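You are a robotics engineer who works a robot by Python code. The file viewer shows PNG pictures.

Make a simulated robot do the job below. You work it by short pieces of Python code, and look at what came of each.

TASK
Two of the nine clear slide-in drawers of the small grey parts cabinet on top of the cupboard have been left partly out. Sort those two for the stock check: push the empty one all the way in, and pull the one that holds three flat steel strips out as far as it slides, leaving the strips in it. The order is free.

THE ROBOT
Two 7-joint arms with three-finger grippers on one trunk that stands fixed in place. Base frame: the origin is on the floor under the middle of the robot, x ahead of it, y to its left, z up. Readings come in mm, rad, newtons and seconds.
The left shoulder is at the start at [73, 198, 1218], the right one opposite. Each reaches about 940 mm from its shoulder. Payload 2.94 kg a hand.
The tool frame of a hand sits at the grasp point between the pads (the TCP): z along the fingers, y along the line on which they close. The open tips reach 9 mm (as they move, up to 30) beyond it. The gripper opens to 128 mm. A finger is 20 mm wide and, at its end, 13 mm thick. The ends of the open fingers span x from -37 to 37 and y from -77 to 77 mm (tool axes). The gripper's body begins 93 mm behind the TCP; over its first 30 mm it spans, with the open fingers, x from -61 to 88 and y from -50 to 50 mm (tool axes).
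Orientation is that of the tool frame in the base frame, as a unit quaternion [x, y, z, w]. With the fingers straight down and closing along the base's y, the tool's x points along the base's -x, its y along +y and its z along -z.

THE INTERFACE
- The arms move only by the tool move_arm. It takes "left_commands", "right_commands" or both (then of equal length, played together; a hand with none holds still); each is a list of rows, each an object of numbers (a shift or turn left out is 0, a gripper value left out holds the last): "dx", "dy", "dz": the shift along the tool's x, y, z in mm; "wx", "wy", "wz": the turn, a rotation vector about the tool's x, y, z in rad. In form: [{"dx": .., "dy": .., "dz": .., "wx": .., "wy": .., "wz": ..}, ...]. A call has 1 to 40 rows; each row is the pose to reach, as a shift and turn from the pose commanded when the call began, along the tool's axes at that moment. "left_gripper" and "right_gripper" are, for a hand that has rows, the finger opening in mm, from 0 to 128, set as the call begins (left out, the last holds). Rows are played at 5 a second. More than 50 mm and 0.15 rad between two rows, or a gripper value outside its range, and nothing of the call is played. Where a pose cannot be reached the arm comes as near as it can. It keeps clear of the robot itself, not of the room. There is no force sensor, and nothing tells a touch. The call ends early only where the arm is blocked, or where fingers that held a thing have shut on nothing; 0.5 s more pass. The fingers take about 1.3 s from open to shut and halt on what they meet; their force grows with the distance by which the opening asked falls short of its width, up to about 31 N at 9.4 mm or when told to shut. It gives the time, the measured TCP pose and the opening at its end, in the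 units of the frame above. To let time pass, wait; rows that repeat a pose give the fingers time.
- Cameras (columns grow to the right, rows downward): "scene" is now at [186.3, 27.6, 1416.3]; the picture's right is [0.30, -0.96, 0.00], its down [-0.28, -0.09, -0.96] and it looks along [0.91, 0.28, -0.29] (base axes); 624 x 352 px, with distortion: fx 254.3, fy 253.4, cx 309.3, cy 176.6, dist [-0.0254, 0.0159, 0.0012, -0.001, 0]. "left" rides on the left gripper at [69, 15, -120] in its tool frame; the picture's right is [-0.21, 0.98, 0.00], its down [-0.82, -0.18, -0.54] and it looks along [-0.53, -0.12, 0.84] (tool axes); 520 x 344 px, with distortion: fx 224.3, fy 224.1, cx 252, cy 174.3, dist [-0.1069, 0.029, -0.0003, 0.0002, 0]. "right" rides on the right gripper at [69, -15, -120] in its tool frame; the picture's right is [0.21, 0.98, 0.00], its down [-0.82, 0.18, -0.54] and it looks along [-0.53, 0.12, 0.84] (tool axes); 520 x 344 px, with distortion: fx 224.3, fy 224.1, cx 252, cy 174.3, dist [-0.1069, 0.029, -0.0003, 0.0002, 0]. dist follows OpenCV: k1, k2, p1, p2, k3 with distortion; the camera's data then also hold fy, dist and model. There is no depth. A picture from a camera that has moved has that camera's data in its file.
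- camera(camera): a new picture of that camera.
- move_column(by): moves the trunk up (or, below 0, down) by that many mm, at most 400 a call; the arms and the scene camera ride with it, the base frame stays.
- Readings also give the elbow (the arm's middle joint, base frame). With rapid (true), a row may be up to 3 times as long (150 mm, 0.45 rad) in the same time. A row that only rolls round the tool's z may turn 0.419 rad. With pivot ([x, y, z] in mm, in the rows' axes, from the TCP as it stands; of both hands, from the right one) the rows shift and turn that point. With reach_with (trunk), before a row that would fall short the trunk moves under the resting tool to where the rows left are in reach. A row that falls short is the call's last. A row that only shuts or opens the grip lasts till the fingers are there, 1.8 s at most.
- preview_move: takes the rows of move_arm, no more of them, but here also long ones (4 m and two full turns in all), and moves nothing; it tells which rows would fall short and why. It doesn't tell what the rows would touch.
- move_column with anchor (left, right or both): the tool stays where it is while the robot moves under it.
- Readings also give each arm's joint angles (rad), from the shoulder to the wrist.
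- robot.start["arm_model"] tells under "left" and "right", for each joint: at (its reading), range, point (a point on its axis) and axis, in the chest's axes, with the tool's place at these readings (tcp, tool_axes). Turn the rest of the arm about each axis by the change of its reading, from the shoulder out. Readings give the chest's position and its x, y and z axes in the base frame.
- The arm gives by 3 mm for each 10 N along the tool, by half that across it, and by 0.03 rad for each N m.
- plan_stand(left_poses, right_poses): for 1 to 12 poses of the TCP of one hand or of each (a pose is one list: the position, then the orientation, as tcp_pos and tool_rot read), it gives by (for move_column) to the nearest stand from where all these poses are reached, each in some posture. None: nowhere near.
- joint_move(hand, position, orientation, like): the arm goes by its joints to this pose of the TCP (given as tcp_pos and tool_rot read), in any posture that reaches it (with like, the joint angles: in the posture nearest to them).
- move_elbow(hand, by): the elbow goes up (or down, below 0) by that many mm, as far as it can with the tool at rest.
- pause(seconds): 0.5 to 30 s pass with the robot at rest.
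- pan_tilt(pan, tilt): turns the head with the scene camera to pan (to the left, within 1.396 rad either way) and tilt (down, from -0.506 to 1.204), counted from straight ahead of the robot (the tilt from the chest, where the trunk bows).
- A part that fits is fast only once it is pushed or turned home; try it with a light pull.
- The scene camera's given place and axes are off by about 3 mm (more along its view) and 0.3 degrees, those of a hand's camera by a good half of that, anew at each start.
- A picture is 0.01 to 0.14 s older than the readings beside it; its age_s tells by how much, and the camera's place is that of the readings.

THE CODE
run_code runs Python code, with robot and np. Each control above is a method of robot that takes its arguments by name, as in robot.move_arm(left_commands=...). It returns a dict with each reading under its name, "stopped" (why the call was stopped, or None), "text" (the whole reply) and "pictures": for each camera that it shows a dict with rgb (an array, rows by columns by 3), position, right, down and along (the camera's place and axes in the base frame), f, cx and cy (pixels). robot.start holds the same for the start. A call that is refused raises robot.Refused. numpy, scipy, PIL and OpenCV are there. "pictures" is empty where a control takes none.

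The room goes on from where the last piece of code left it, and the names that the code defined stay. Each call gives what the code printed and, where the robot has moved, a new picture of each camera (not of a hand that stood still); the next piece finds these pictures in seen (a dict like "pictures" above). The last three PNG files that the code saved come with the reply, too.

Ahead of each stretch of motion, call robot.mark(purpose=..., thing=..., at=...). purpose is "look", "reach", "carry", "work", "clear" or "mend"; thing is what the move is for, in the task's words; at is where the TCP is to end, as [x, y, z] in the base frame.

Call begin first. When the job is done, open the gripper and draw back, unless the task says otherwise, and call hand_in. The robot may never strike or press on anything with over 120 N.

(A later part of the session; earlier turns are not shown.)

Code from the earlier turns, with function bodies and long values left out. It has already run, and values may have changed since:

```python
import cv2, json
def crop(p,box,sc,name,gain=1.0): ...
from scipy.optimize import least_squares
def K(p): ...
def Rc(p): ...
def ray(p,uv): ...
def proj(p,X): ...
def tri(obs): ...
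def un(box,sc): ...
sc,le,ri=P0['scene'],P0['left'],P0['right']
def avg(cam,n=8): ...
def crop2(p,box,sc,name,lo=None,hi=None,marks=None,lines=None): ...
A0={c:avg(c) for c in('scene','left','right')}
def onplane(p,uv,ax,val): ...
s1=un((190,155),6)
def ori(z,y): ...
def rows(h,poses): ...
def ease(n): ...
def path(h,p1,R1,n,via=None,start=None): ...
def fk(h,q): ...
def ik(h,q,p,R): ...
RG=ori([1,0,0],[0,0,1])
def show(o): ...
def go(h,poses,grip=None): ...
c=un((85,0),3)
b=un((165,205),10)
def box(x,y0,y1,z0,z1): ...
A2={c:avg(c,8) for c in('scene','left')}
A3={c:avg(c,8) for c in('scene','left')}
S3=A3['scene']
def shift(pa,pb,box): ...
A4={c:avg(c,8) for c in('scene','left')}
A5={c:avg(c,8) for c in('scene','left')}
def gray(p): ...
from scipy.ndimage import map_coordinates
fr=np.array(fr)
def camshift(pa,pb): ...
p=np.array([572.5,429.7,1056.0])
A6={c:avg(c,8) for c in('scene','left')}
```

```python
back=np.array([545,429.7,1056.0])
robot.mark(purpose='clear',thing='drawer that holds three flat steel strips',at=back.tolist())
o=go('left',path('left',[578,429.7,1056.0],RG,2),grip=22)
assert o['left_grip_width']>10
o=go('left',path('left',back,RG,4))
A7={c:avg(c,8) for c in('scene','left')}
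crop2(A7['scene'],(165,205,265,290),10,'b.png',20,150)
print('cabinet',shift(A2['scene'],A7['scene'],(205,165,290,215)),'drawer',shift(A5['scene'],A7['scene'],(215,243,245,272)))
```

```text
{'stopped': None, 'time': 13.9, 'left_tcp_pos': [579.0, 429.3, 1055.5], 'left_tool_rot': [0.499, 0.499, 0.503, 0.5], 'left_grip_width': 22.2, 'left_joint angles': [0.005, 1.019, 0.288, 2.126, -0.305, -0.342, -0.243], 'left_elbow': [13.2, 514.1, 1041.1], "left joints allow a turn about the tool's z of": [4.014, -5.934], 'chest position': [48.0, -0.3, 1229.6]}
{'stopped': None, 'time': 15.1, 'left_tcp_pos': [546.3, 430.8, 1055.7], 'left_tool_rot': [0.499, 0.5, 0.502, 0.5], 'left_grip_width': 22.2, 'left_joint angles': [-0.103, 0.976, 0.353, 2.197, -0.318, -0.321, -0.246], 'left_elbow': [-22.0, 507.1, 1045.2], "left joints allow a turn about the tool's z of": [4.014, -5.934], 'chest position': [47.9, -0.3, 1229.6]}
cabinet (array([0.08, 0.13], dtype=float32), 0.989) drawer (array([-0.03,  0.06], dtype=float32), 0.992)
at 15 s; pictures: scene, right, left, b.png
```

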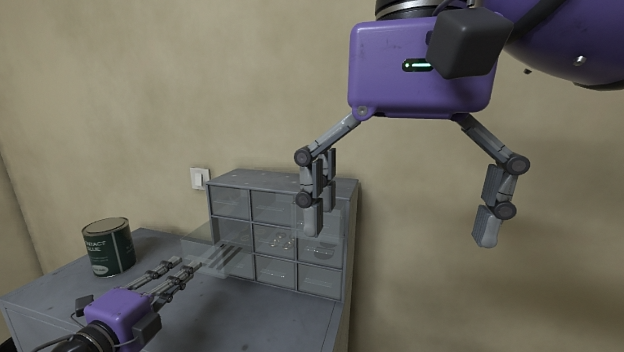

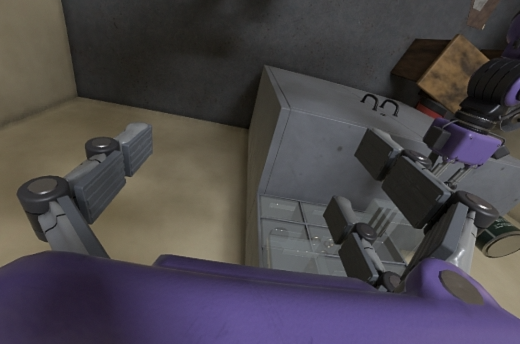

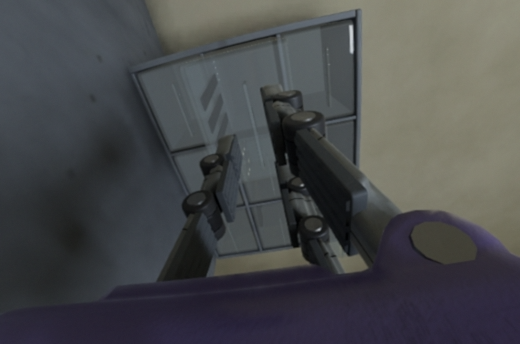

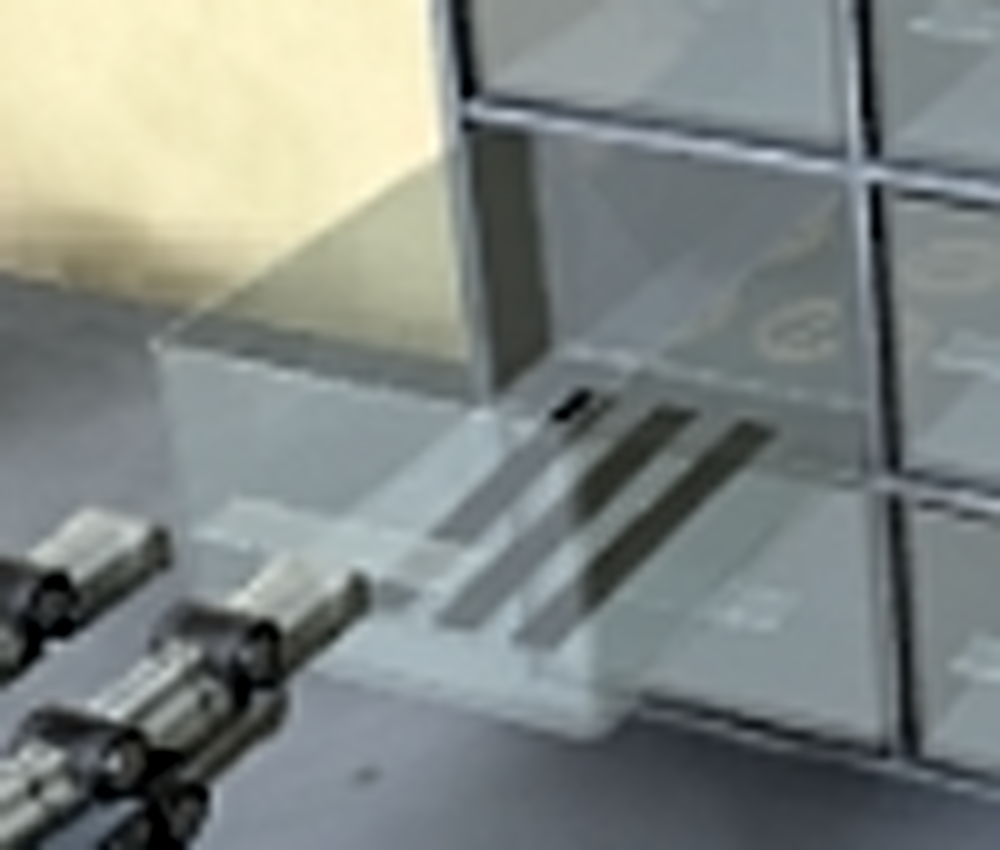

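```python
pre2=np.array([628,169,1128.])
ps=path('left',pre2,RG,13,via=[560,270,1115])
t=robot.preview_move(left_commands=rows('left',ps+[(np.array([715,169,1128.]),RG)]))['text'];print(t)
print(np.array([p for p,_ in ps]).round())
if t.startswith('every row'):
    robot.mark(purpose='reach',thing='empty drawer',at=pre2.tolist())
    o=go('left',ps,grip=0)
    A8={c:avg(c,8) for c in('scene','left')}
    crop2(A8['left'],(85,0,415,290),3,'a.png',25,125)
    crop2(A8['scene'],(255,170,375,305),8,'b.png',20,150)
```

```text
every row is in reach
[[ 546.  418. 1060.]
 [ 548.  400. 1067.]
 [ 552.  378. 1075.]
 [ 556.  352. 1083.]
 [ 562.  325. 1092.]
 [ 569.  298. 1100.]
 [ 578.  272. 1107.]
 [ 587.  247. 1113.]
 [ 597.  224. 1118.]
 [ 607.  205. 1122.]
 [ 616.  189. 1125.]
 [ 623.  177. 1127.]
 [ 628.  169. 1128.]]
{'stopped': None, 'time': 18.3, 'left_tcp_pos': [630.0, 167.6, 1128.2], 'left_tool_rot': [0.499, 0.499, 0.502, 0.499], 'left_grip_width': 0.0, 'left_joint angles': [0.768, 0.845, -0.367, 2.361, -0.314, -1.176, -0.536], 'left_elbow': [235.8, 431.7, 981.1], "left joints allow a turn about the tool's z of": [3.142, -2.967], 'chest position': [48.0, -0.3, 1229.1]}
at 27 s; pictures: scene, left, a.png, b.png
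```

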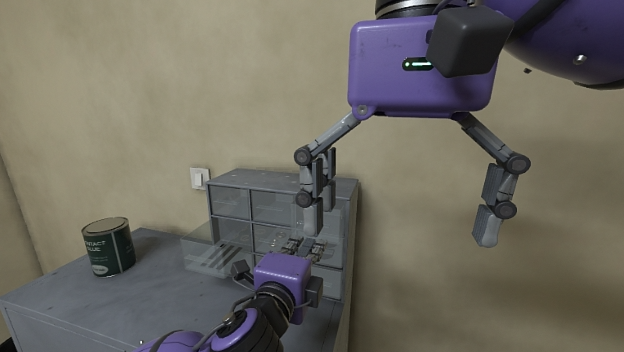

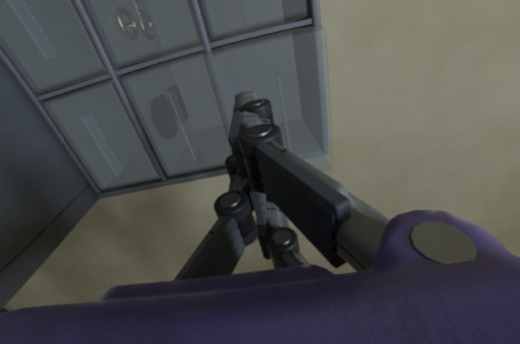

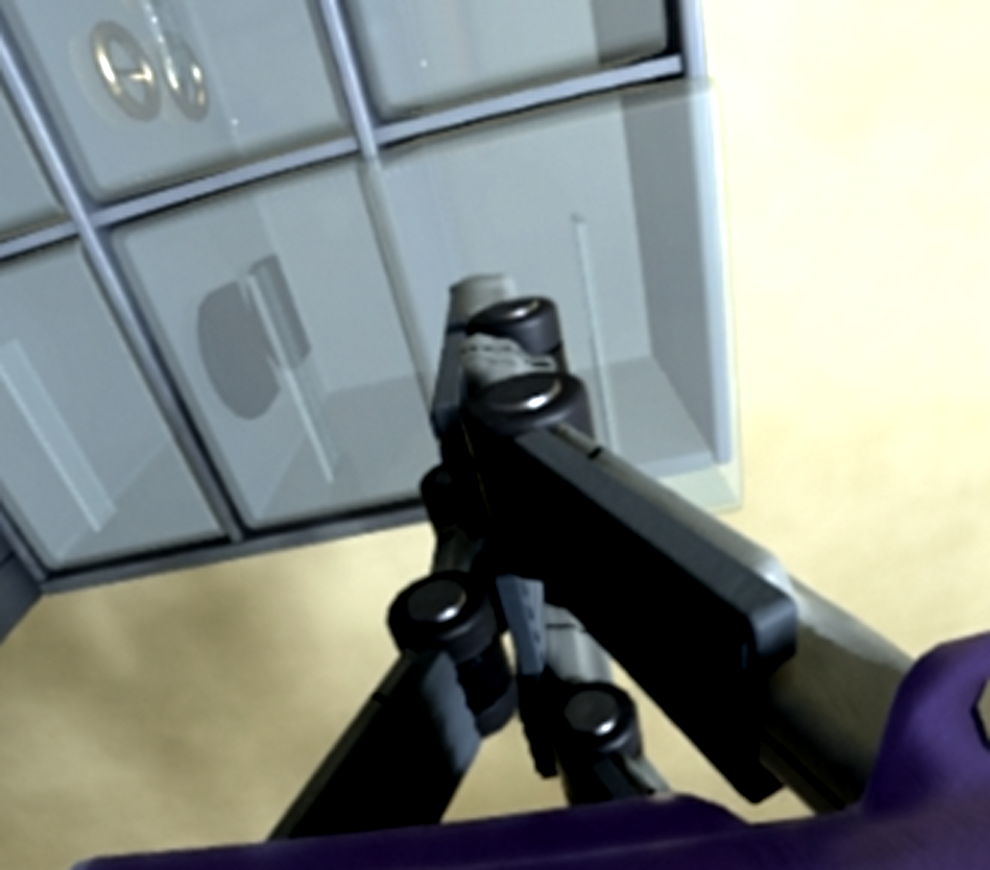

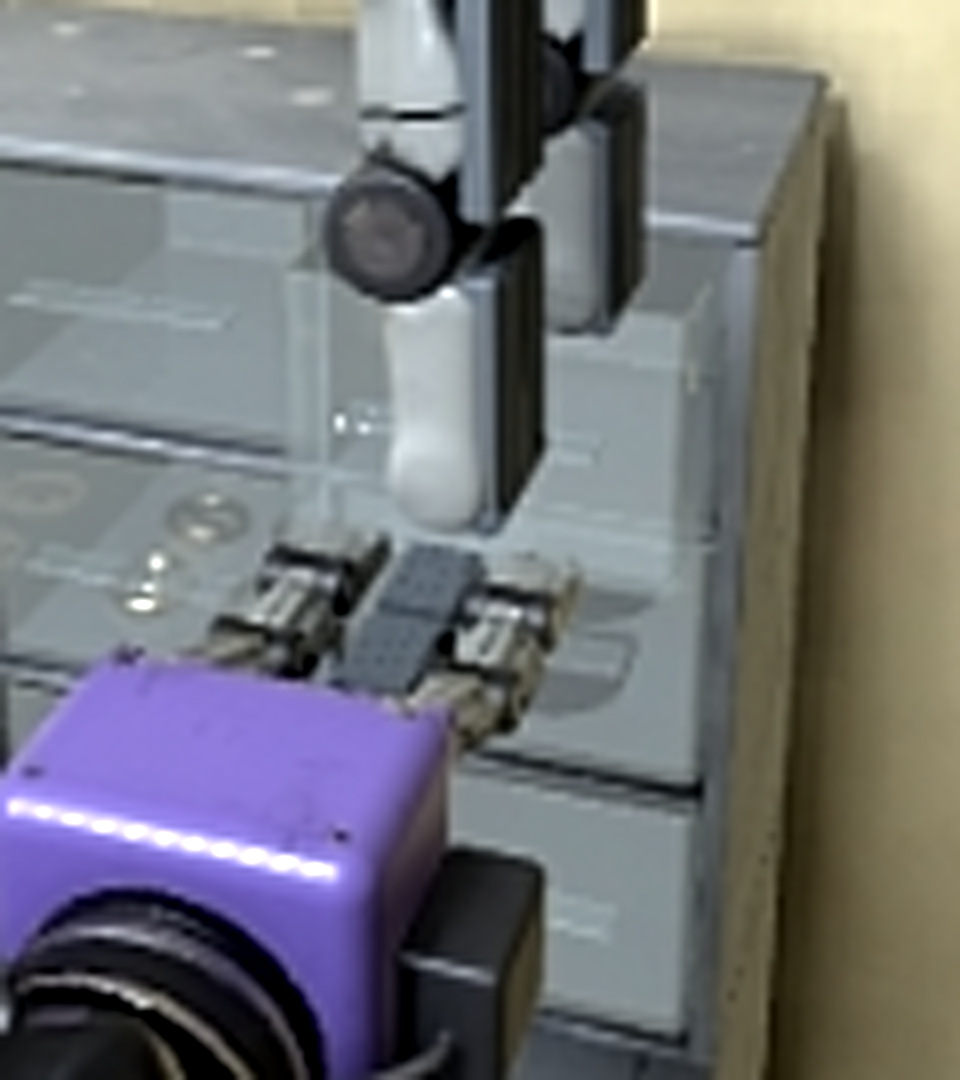

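```python
L8=A8['left'];S8=A8['scene'];b8=un((255,170),8)
for k,o_ in {'topL':[(L8,c(713,76)),(S8,b8(287,268))],'topR':[(L8,c(745,508)),(S8,b8(685,318))],
 'tabL':[(L8,c(578,222)),(S8,b8(325,420))],
 'c2r1':[(L8,c(366,141)),(S8,b8(322,470))],'c2r2':[(L8,c(84,224)),(sc,s1(641,641))],
 'Rr2':[(L8,c(240,540)),(S8,b8(700,803))],'TRout':[(L8,c(733,470)),(S8,b8(760,230))],
 'MR tabR':[(L8,c(330,482)),(S8,b8(618,680))]}.items():
    X,e=tri(o_);print(k,X.round(1),e)
print('tab z',onplane(L8,c(578,222),0,673),'face bottom',onplane(L8,c(362,160),0,690),'finger top',onplane(L8,c(510,277),0,655),'knuckle top',onplane(L8,c(556,312),0,628))
```

```text
topL [ 689.3  231.1 1190.6] [array([-1.9,  4.6]), array([-1.1, -0.7])]
topR [ 686.4  114.  1191.9] [array([-1.5,  1.8]), array([-0.6, -0.8])]
tabL [ 669.3  210.6 1154. ] [array([-0.6,  1. ]), array([-0.2, -0.2])]
c2r1 [ 734.6  236.8 1101. ] [array([-0.6,  1.3]), array([-0.3, -0.4])]
c2r2 [744.4 237.2 997.2] [array([-1.8,  1.4]), array([-0.1, -0.9])]
Rr2 [ 736.6  110.4 1002.6] [array([-1.3,  0.9]), array([-0. , -0.8])]
TRout [ 732.   101.  1201.3] [array([-1. ,  1.3]), array([-0.5, -0.7])]
MR tabR [ 719.4  135.3 1055.1] [array([-1.9,  1.8]), array([-0.2, -1.2])]
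tab z [ 673.          210.56106765 1154.76557282] face bottom [ 690.          233.66476179 1107.62045818] finger top [ 655.          205.61757459 1137.60652069] knuckle top [ 628.          203.74125677 1145.0156946 ]
at 27 s; pictures: none, as the robot has not moved
```

```python
p=np.array([711.5,170,1128.])
robot.mark(purpose='work',thing='empty drawer',at=p.tolist())
xs=[636,646,655,663,671,679,687,694,700,705,709,711.5]
o=go('left',[(np.array([x,170,1128.]),RG) for x in xs])
A9={c_:avg(c_,1) for c_ in('scene','left')}
crop2(A9['left'],(85,0,415,290),3,'a.png',25,125)
crop2(A9['scene'],(255,170,375,305),8,'b.png',20,150)
```

```text
{'stopped': None, 'time': 31.1, 'left_tcp_pos': [712.8, 171.7, 1127.3], 'left_tool_rot': [0.499, 0.499, 0.502, 0.499], 'left_grip_width': 0.0, 'left_joint angles': [0.906, 0.822, -0.386, 2.103, -0.269, -1.037, -0.52], 'left_elbow': [277.1, 412.2, 996.7], "left joints allow a turn about the tool's z of": [3.142, -3.142], 'chest position': [48.0, -0.4, 1229.5]}
at 33 s; pictures: scene, left, a.png, b.png
```

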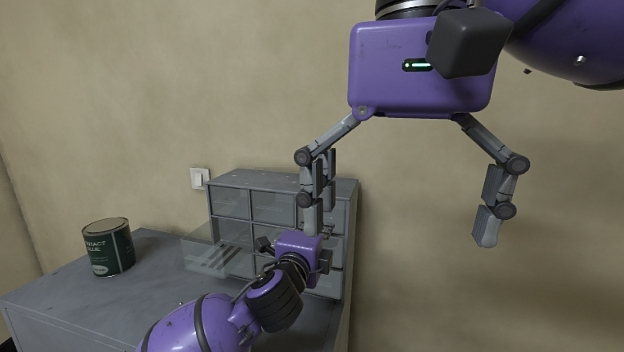

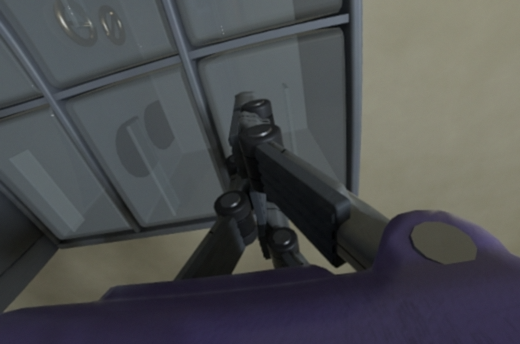

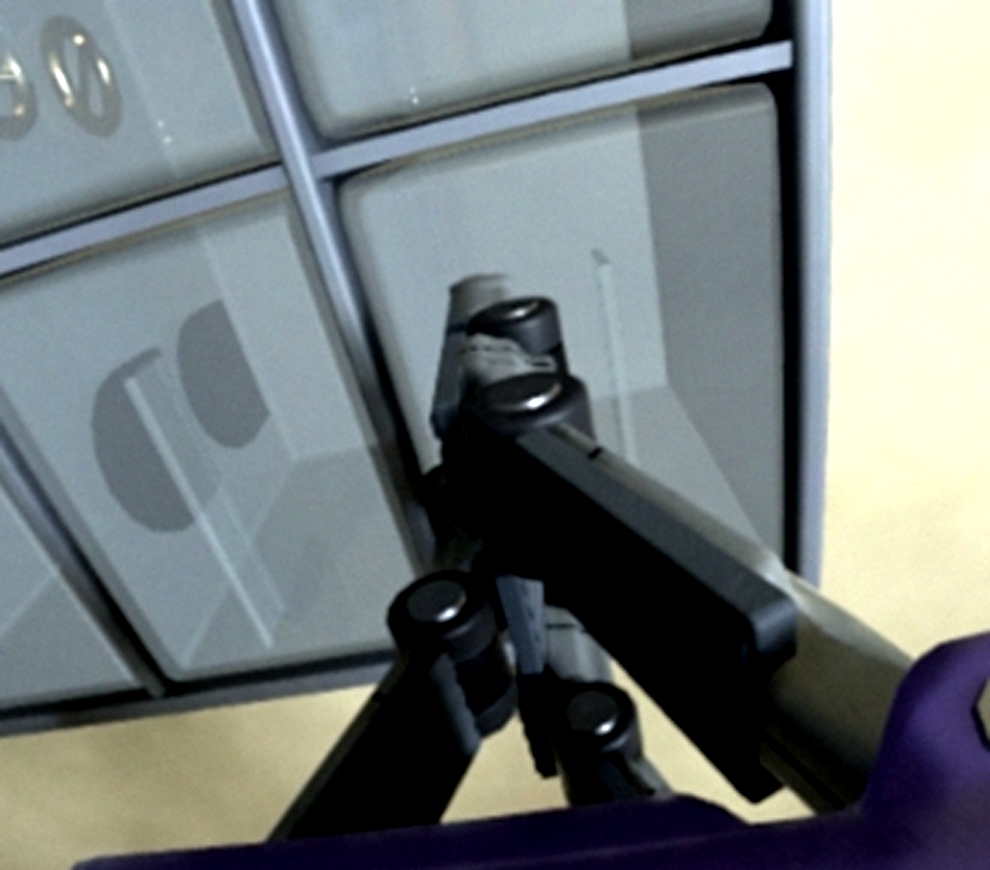

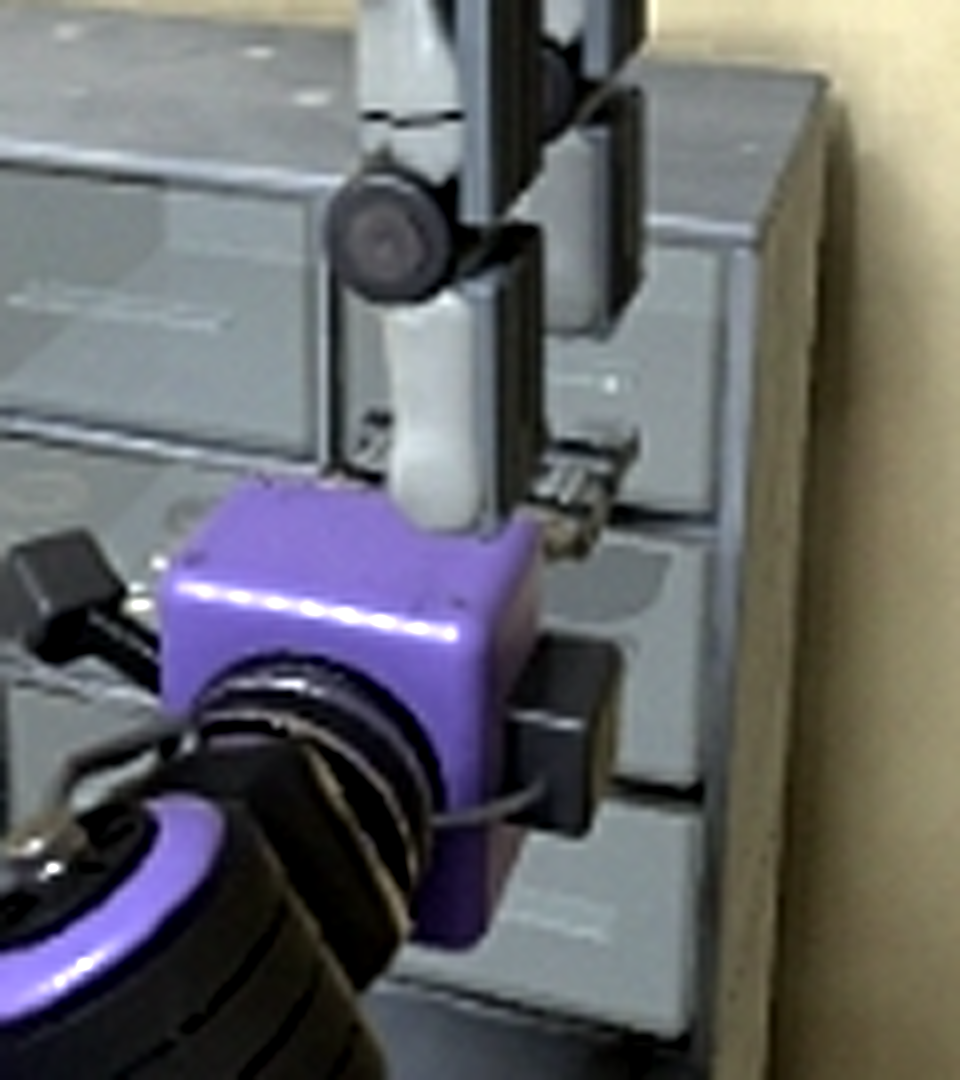

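```python
p=np.array([716.5,170,1128.])
robot.mark(purpose='work',thing='empty drawer',at=p.tolist())
o=go('left',path('left',p,RG,2))
A10={'left':avg('left',1)}
crop2(A10['left'],(85,0,415,290),3,'a.png',25,125)
fr=[]
for z in np.linspace(990,1195,150):
    for d in np.linspace(-6,6,13): fr.append([739,236+d,z])
for y in np.linspace(110,240,90):
    for d in np.linspace(-5,5,11): fr+= [[739,y,1001+d]]+([[739,y,1200+d]] if y>140 else [])
fr=np.array(fr)
print(camshift(A9['left'],A10['left']))
```

```text
{'stopped': None, 'time': 34.5, 'left_tcp_pos': [716.7, 170.6, 1128.7], 'left_tool_rot': [0.499, 0.499, 0.502, 0.5], 'left_grip_width': 0.0, 'left_joint angles': [0.913, 0.82, -0.386, 2.093, -0.267, -1.03, -0.522], 'left_elbow': [277.3, 410.8, 998.7], "left joints allow a turn about the tool's z of": [2.967, -3.142], 'chest position': [46.4, 0.3, 1229.5]}
(array([ 2.72, -0.54,  0.99,  0.98]), np.float64(1.26))
at 35 s; pictures: scene, a.png
```

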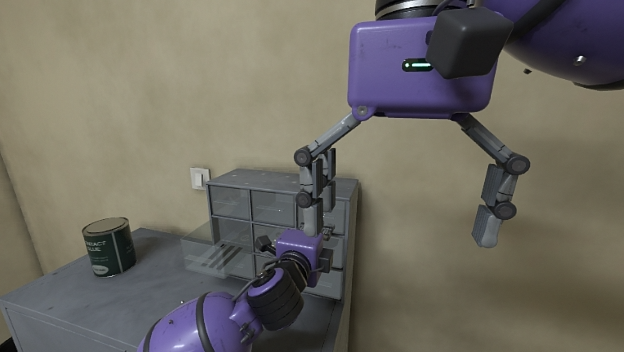

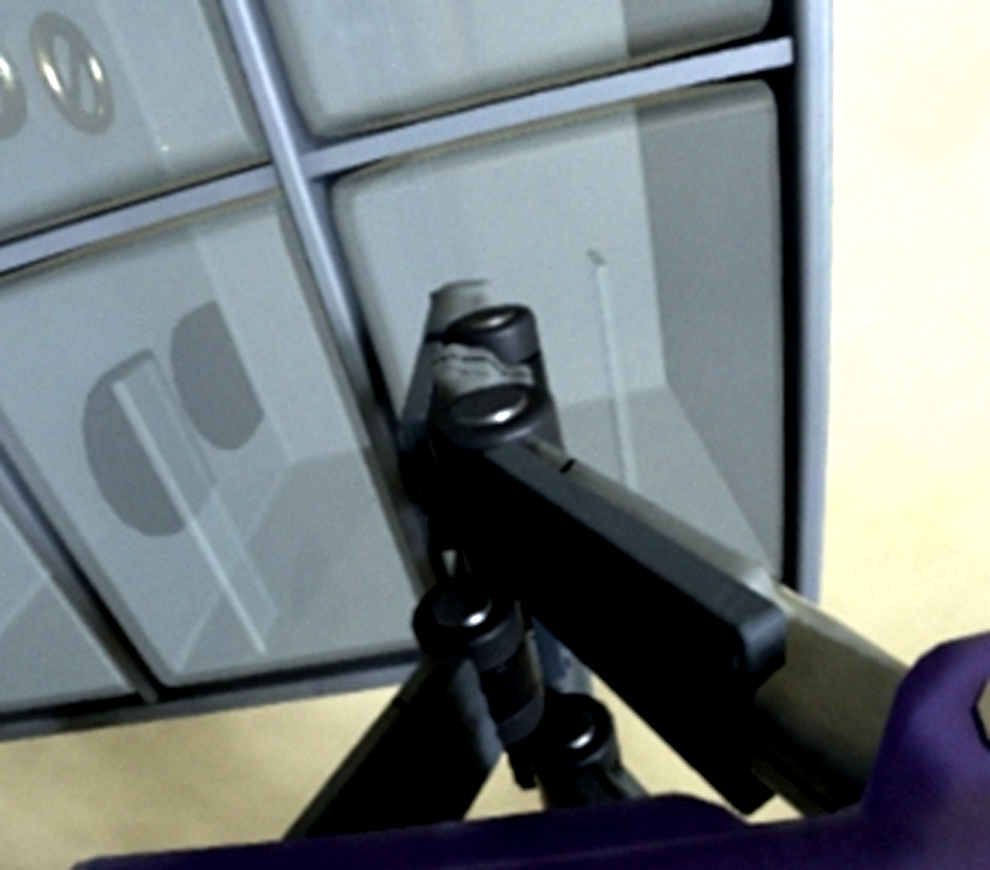

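```python
end=np.array([615,172,1128.])
robot.mark(purpose='clear',thing='empty drawer',at=end.tolist())
o=go('left',path('left',[680,170,1128],RG,3))
o=go('left',path('left',end,RG,6),grip=128)
A11={c_:avg(c_,2) for c_ in('scene','left','right')}
crop2(A11['left'],(85,0,415,290),3,'a.png',25,125)
crop2(A11['scene'],(170,160,370,310),6,'b.png',20,150)
crop2(A11['right'],(240,180,440,300),5,'c.png',20,150)
print('cabinet',shift(A0['scene'],A11['scene'],(205,165,290,215)),'strips drawer',shift(A5['scene'],A11['scene'],(215,243,232,262)))
```

```text
{'stopped': None, 'time': 35.6, 'left_tcp_pos': [682.1, 172.5, 1127.5], 'left_tool_rot': [0.499, 0.499, 0.502, 0.499], 'left_grip_width': 0.0, 'left_joint angles': [0.848, 0.838, -0.37, 2.203, -0.279, -1.086, -0.525], 'left_elbow': [259.9, 422.3, 993.4], "left joints allow a turn about the tool's z of": [3.142, -2.967], 'chest position': [48.1, -0.3, 1230.0]}
{'stopped': None, 'time': 37.3, 'left_tcp_pos': [614.5, 172.3, 1127.5], 'left_tool_rot': [0.5, 0.499, 0.501, 0.5], 'left_grip_width': 127.9, 'left_joint angles': [0.735, 0.869, -0.36, 2.402, -0.314, -1.187, -0.522], 'left_elbow': [224.5, 440.7, 984.8], "left joints allow a turn about the tool's z of": [3.316, -2.967], 'chest position': [47.9, -0.2, 1230.4]}
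cabinet (array([0.32, 0.36], dtype=float32), 0.859) strips drawer (array([0.07, 0.15], dtype=float32), 0.978)
at 37 s; pictures: scene, left, a.png, b.png, c.png
```

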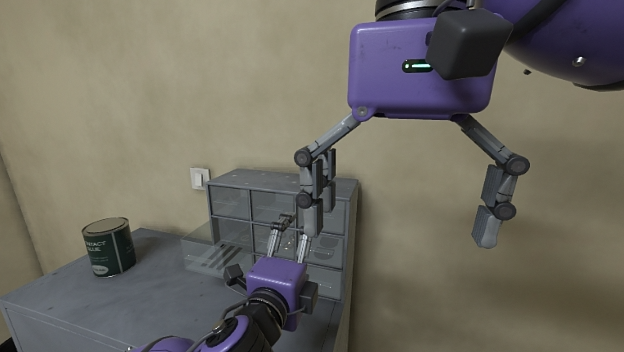

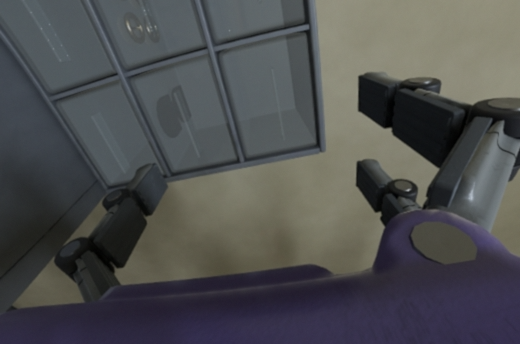

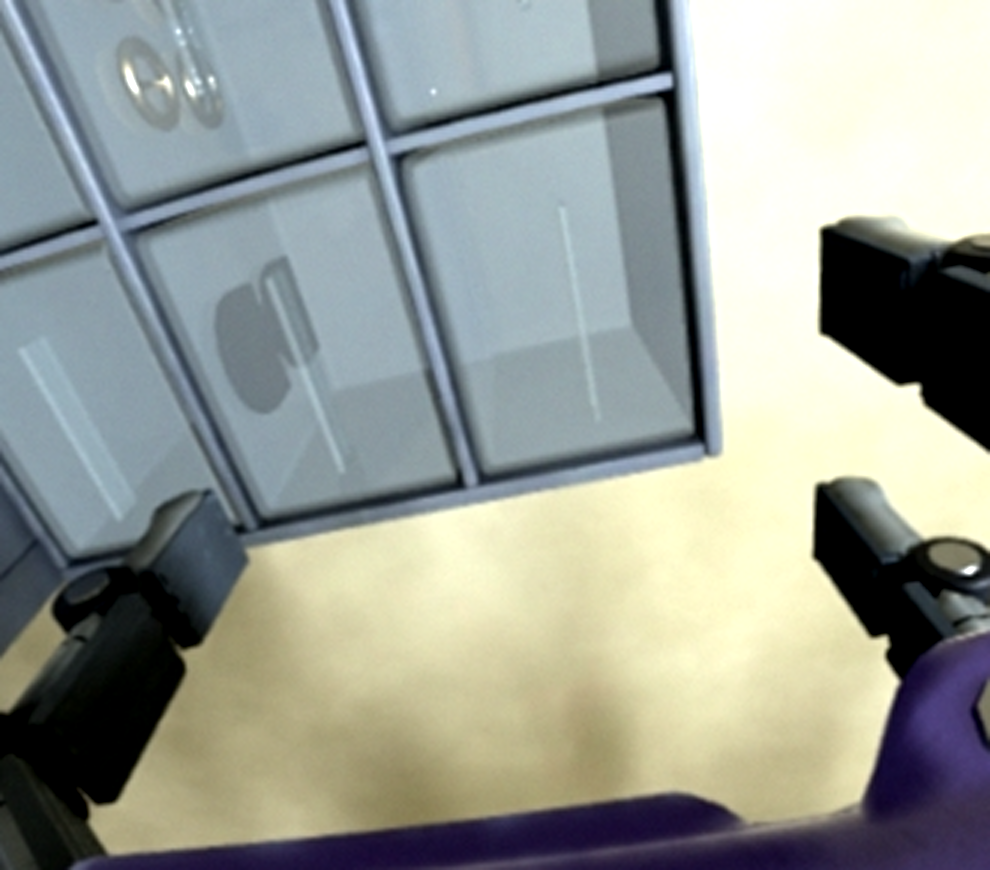

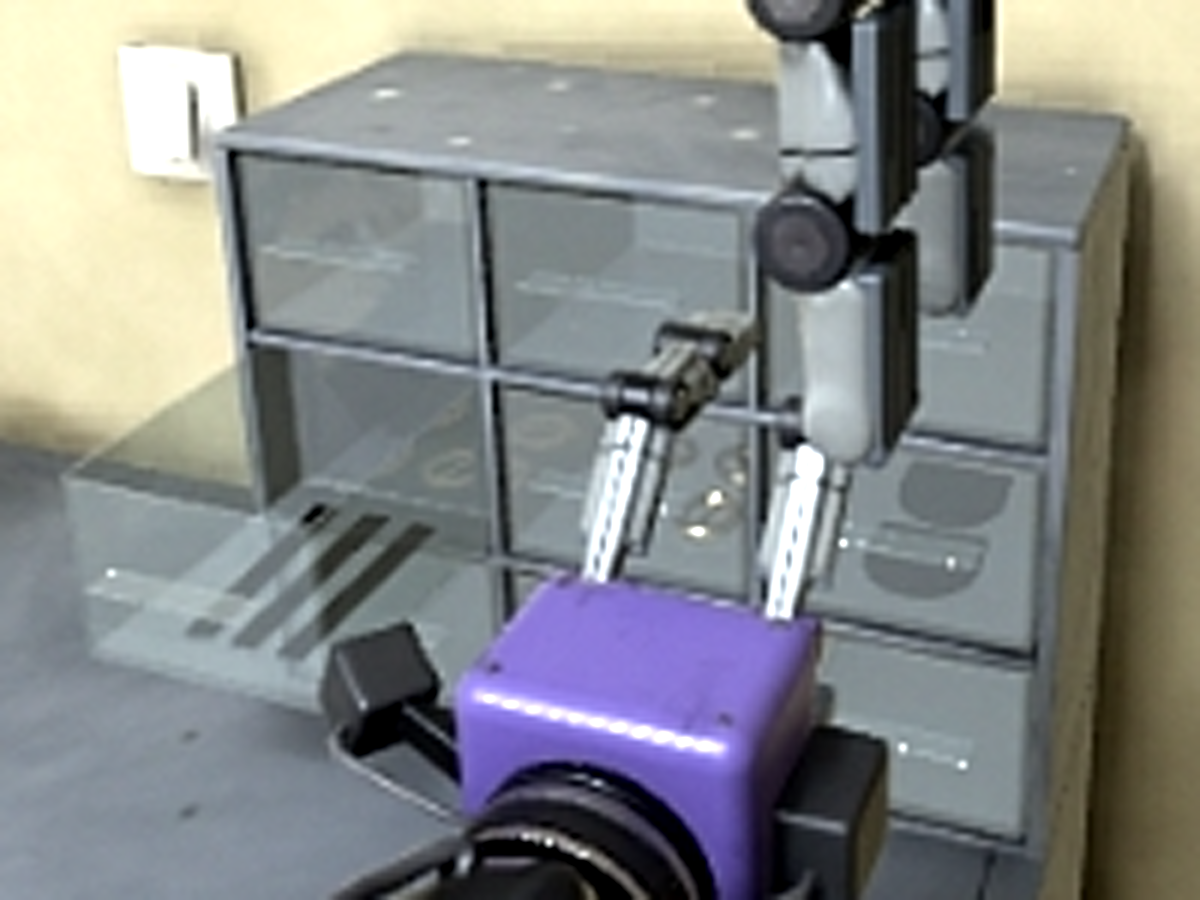

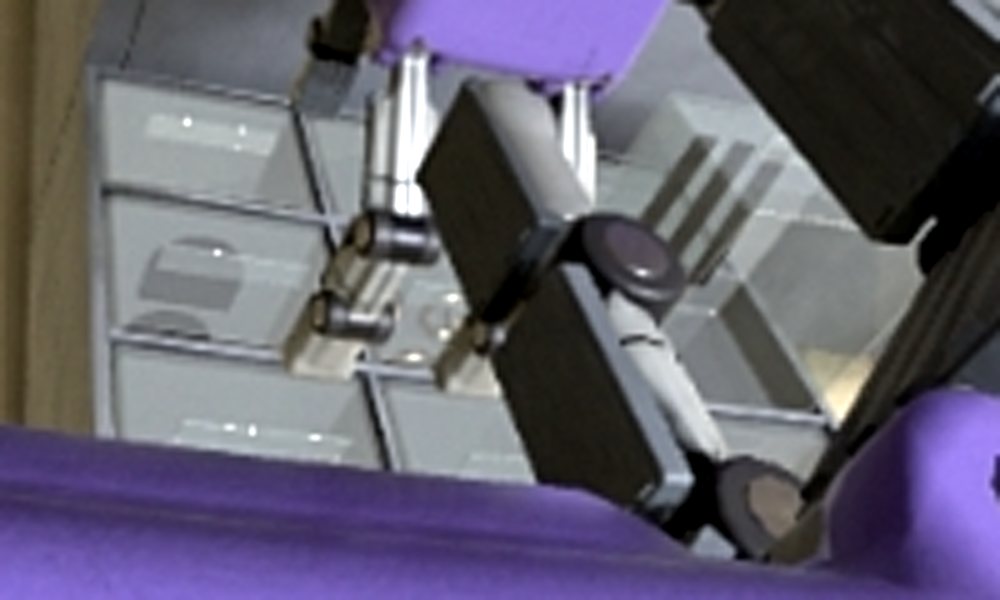

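```python
L=A11['left']
for n,u,v in [('bottom',(24,350),(120,519)),('middle',(270,277),(342,471)),('top (pushed)',(561,207),(598,421))]:
    print(n,onplane(L,c(*u),1,208.5).round(1),onplane(L,c(*v),1,134).round(1))
b11=un((170,160),6)
print('strips drawer face',onplane(A11['scene'],b11(63,472),1,490).round(1))
```

```text
bottom [723.5 208.5 958.2] [724.6 134.  956.3]
middle [ 733.1  208.5 1053.1] [ 725.3  134.  1055.2]
top (pushed) [ 730.3  208.5 1154.9] [ 723.5  134.  1155. ]
strips drawer face [ 615.6  490.  1094.2]
at 37 s; pictures: none, as the robot has not moved
```

Request:
hand_in()

```text
Handed in.
```

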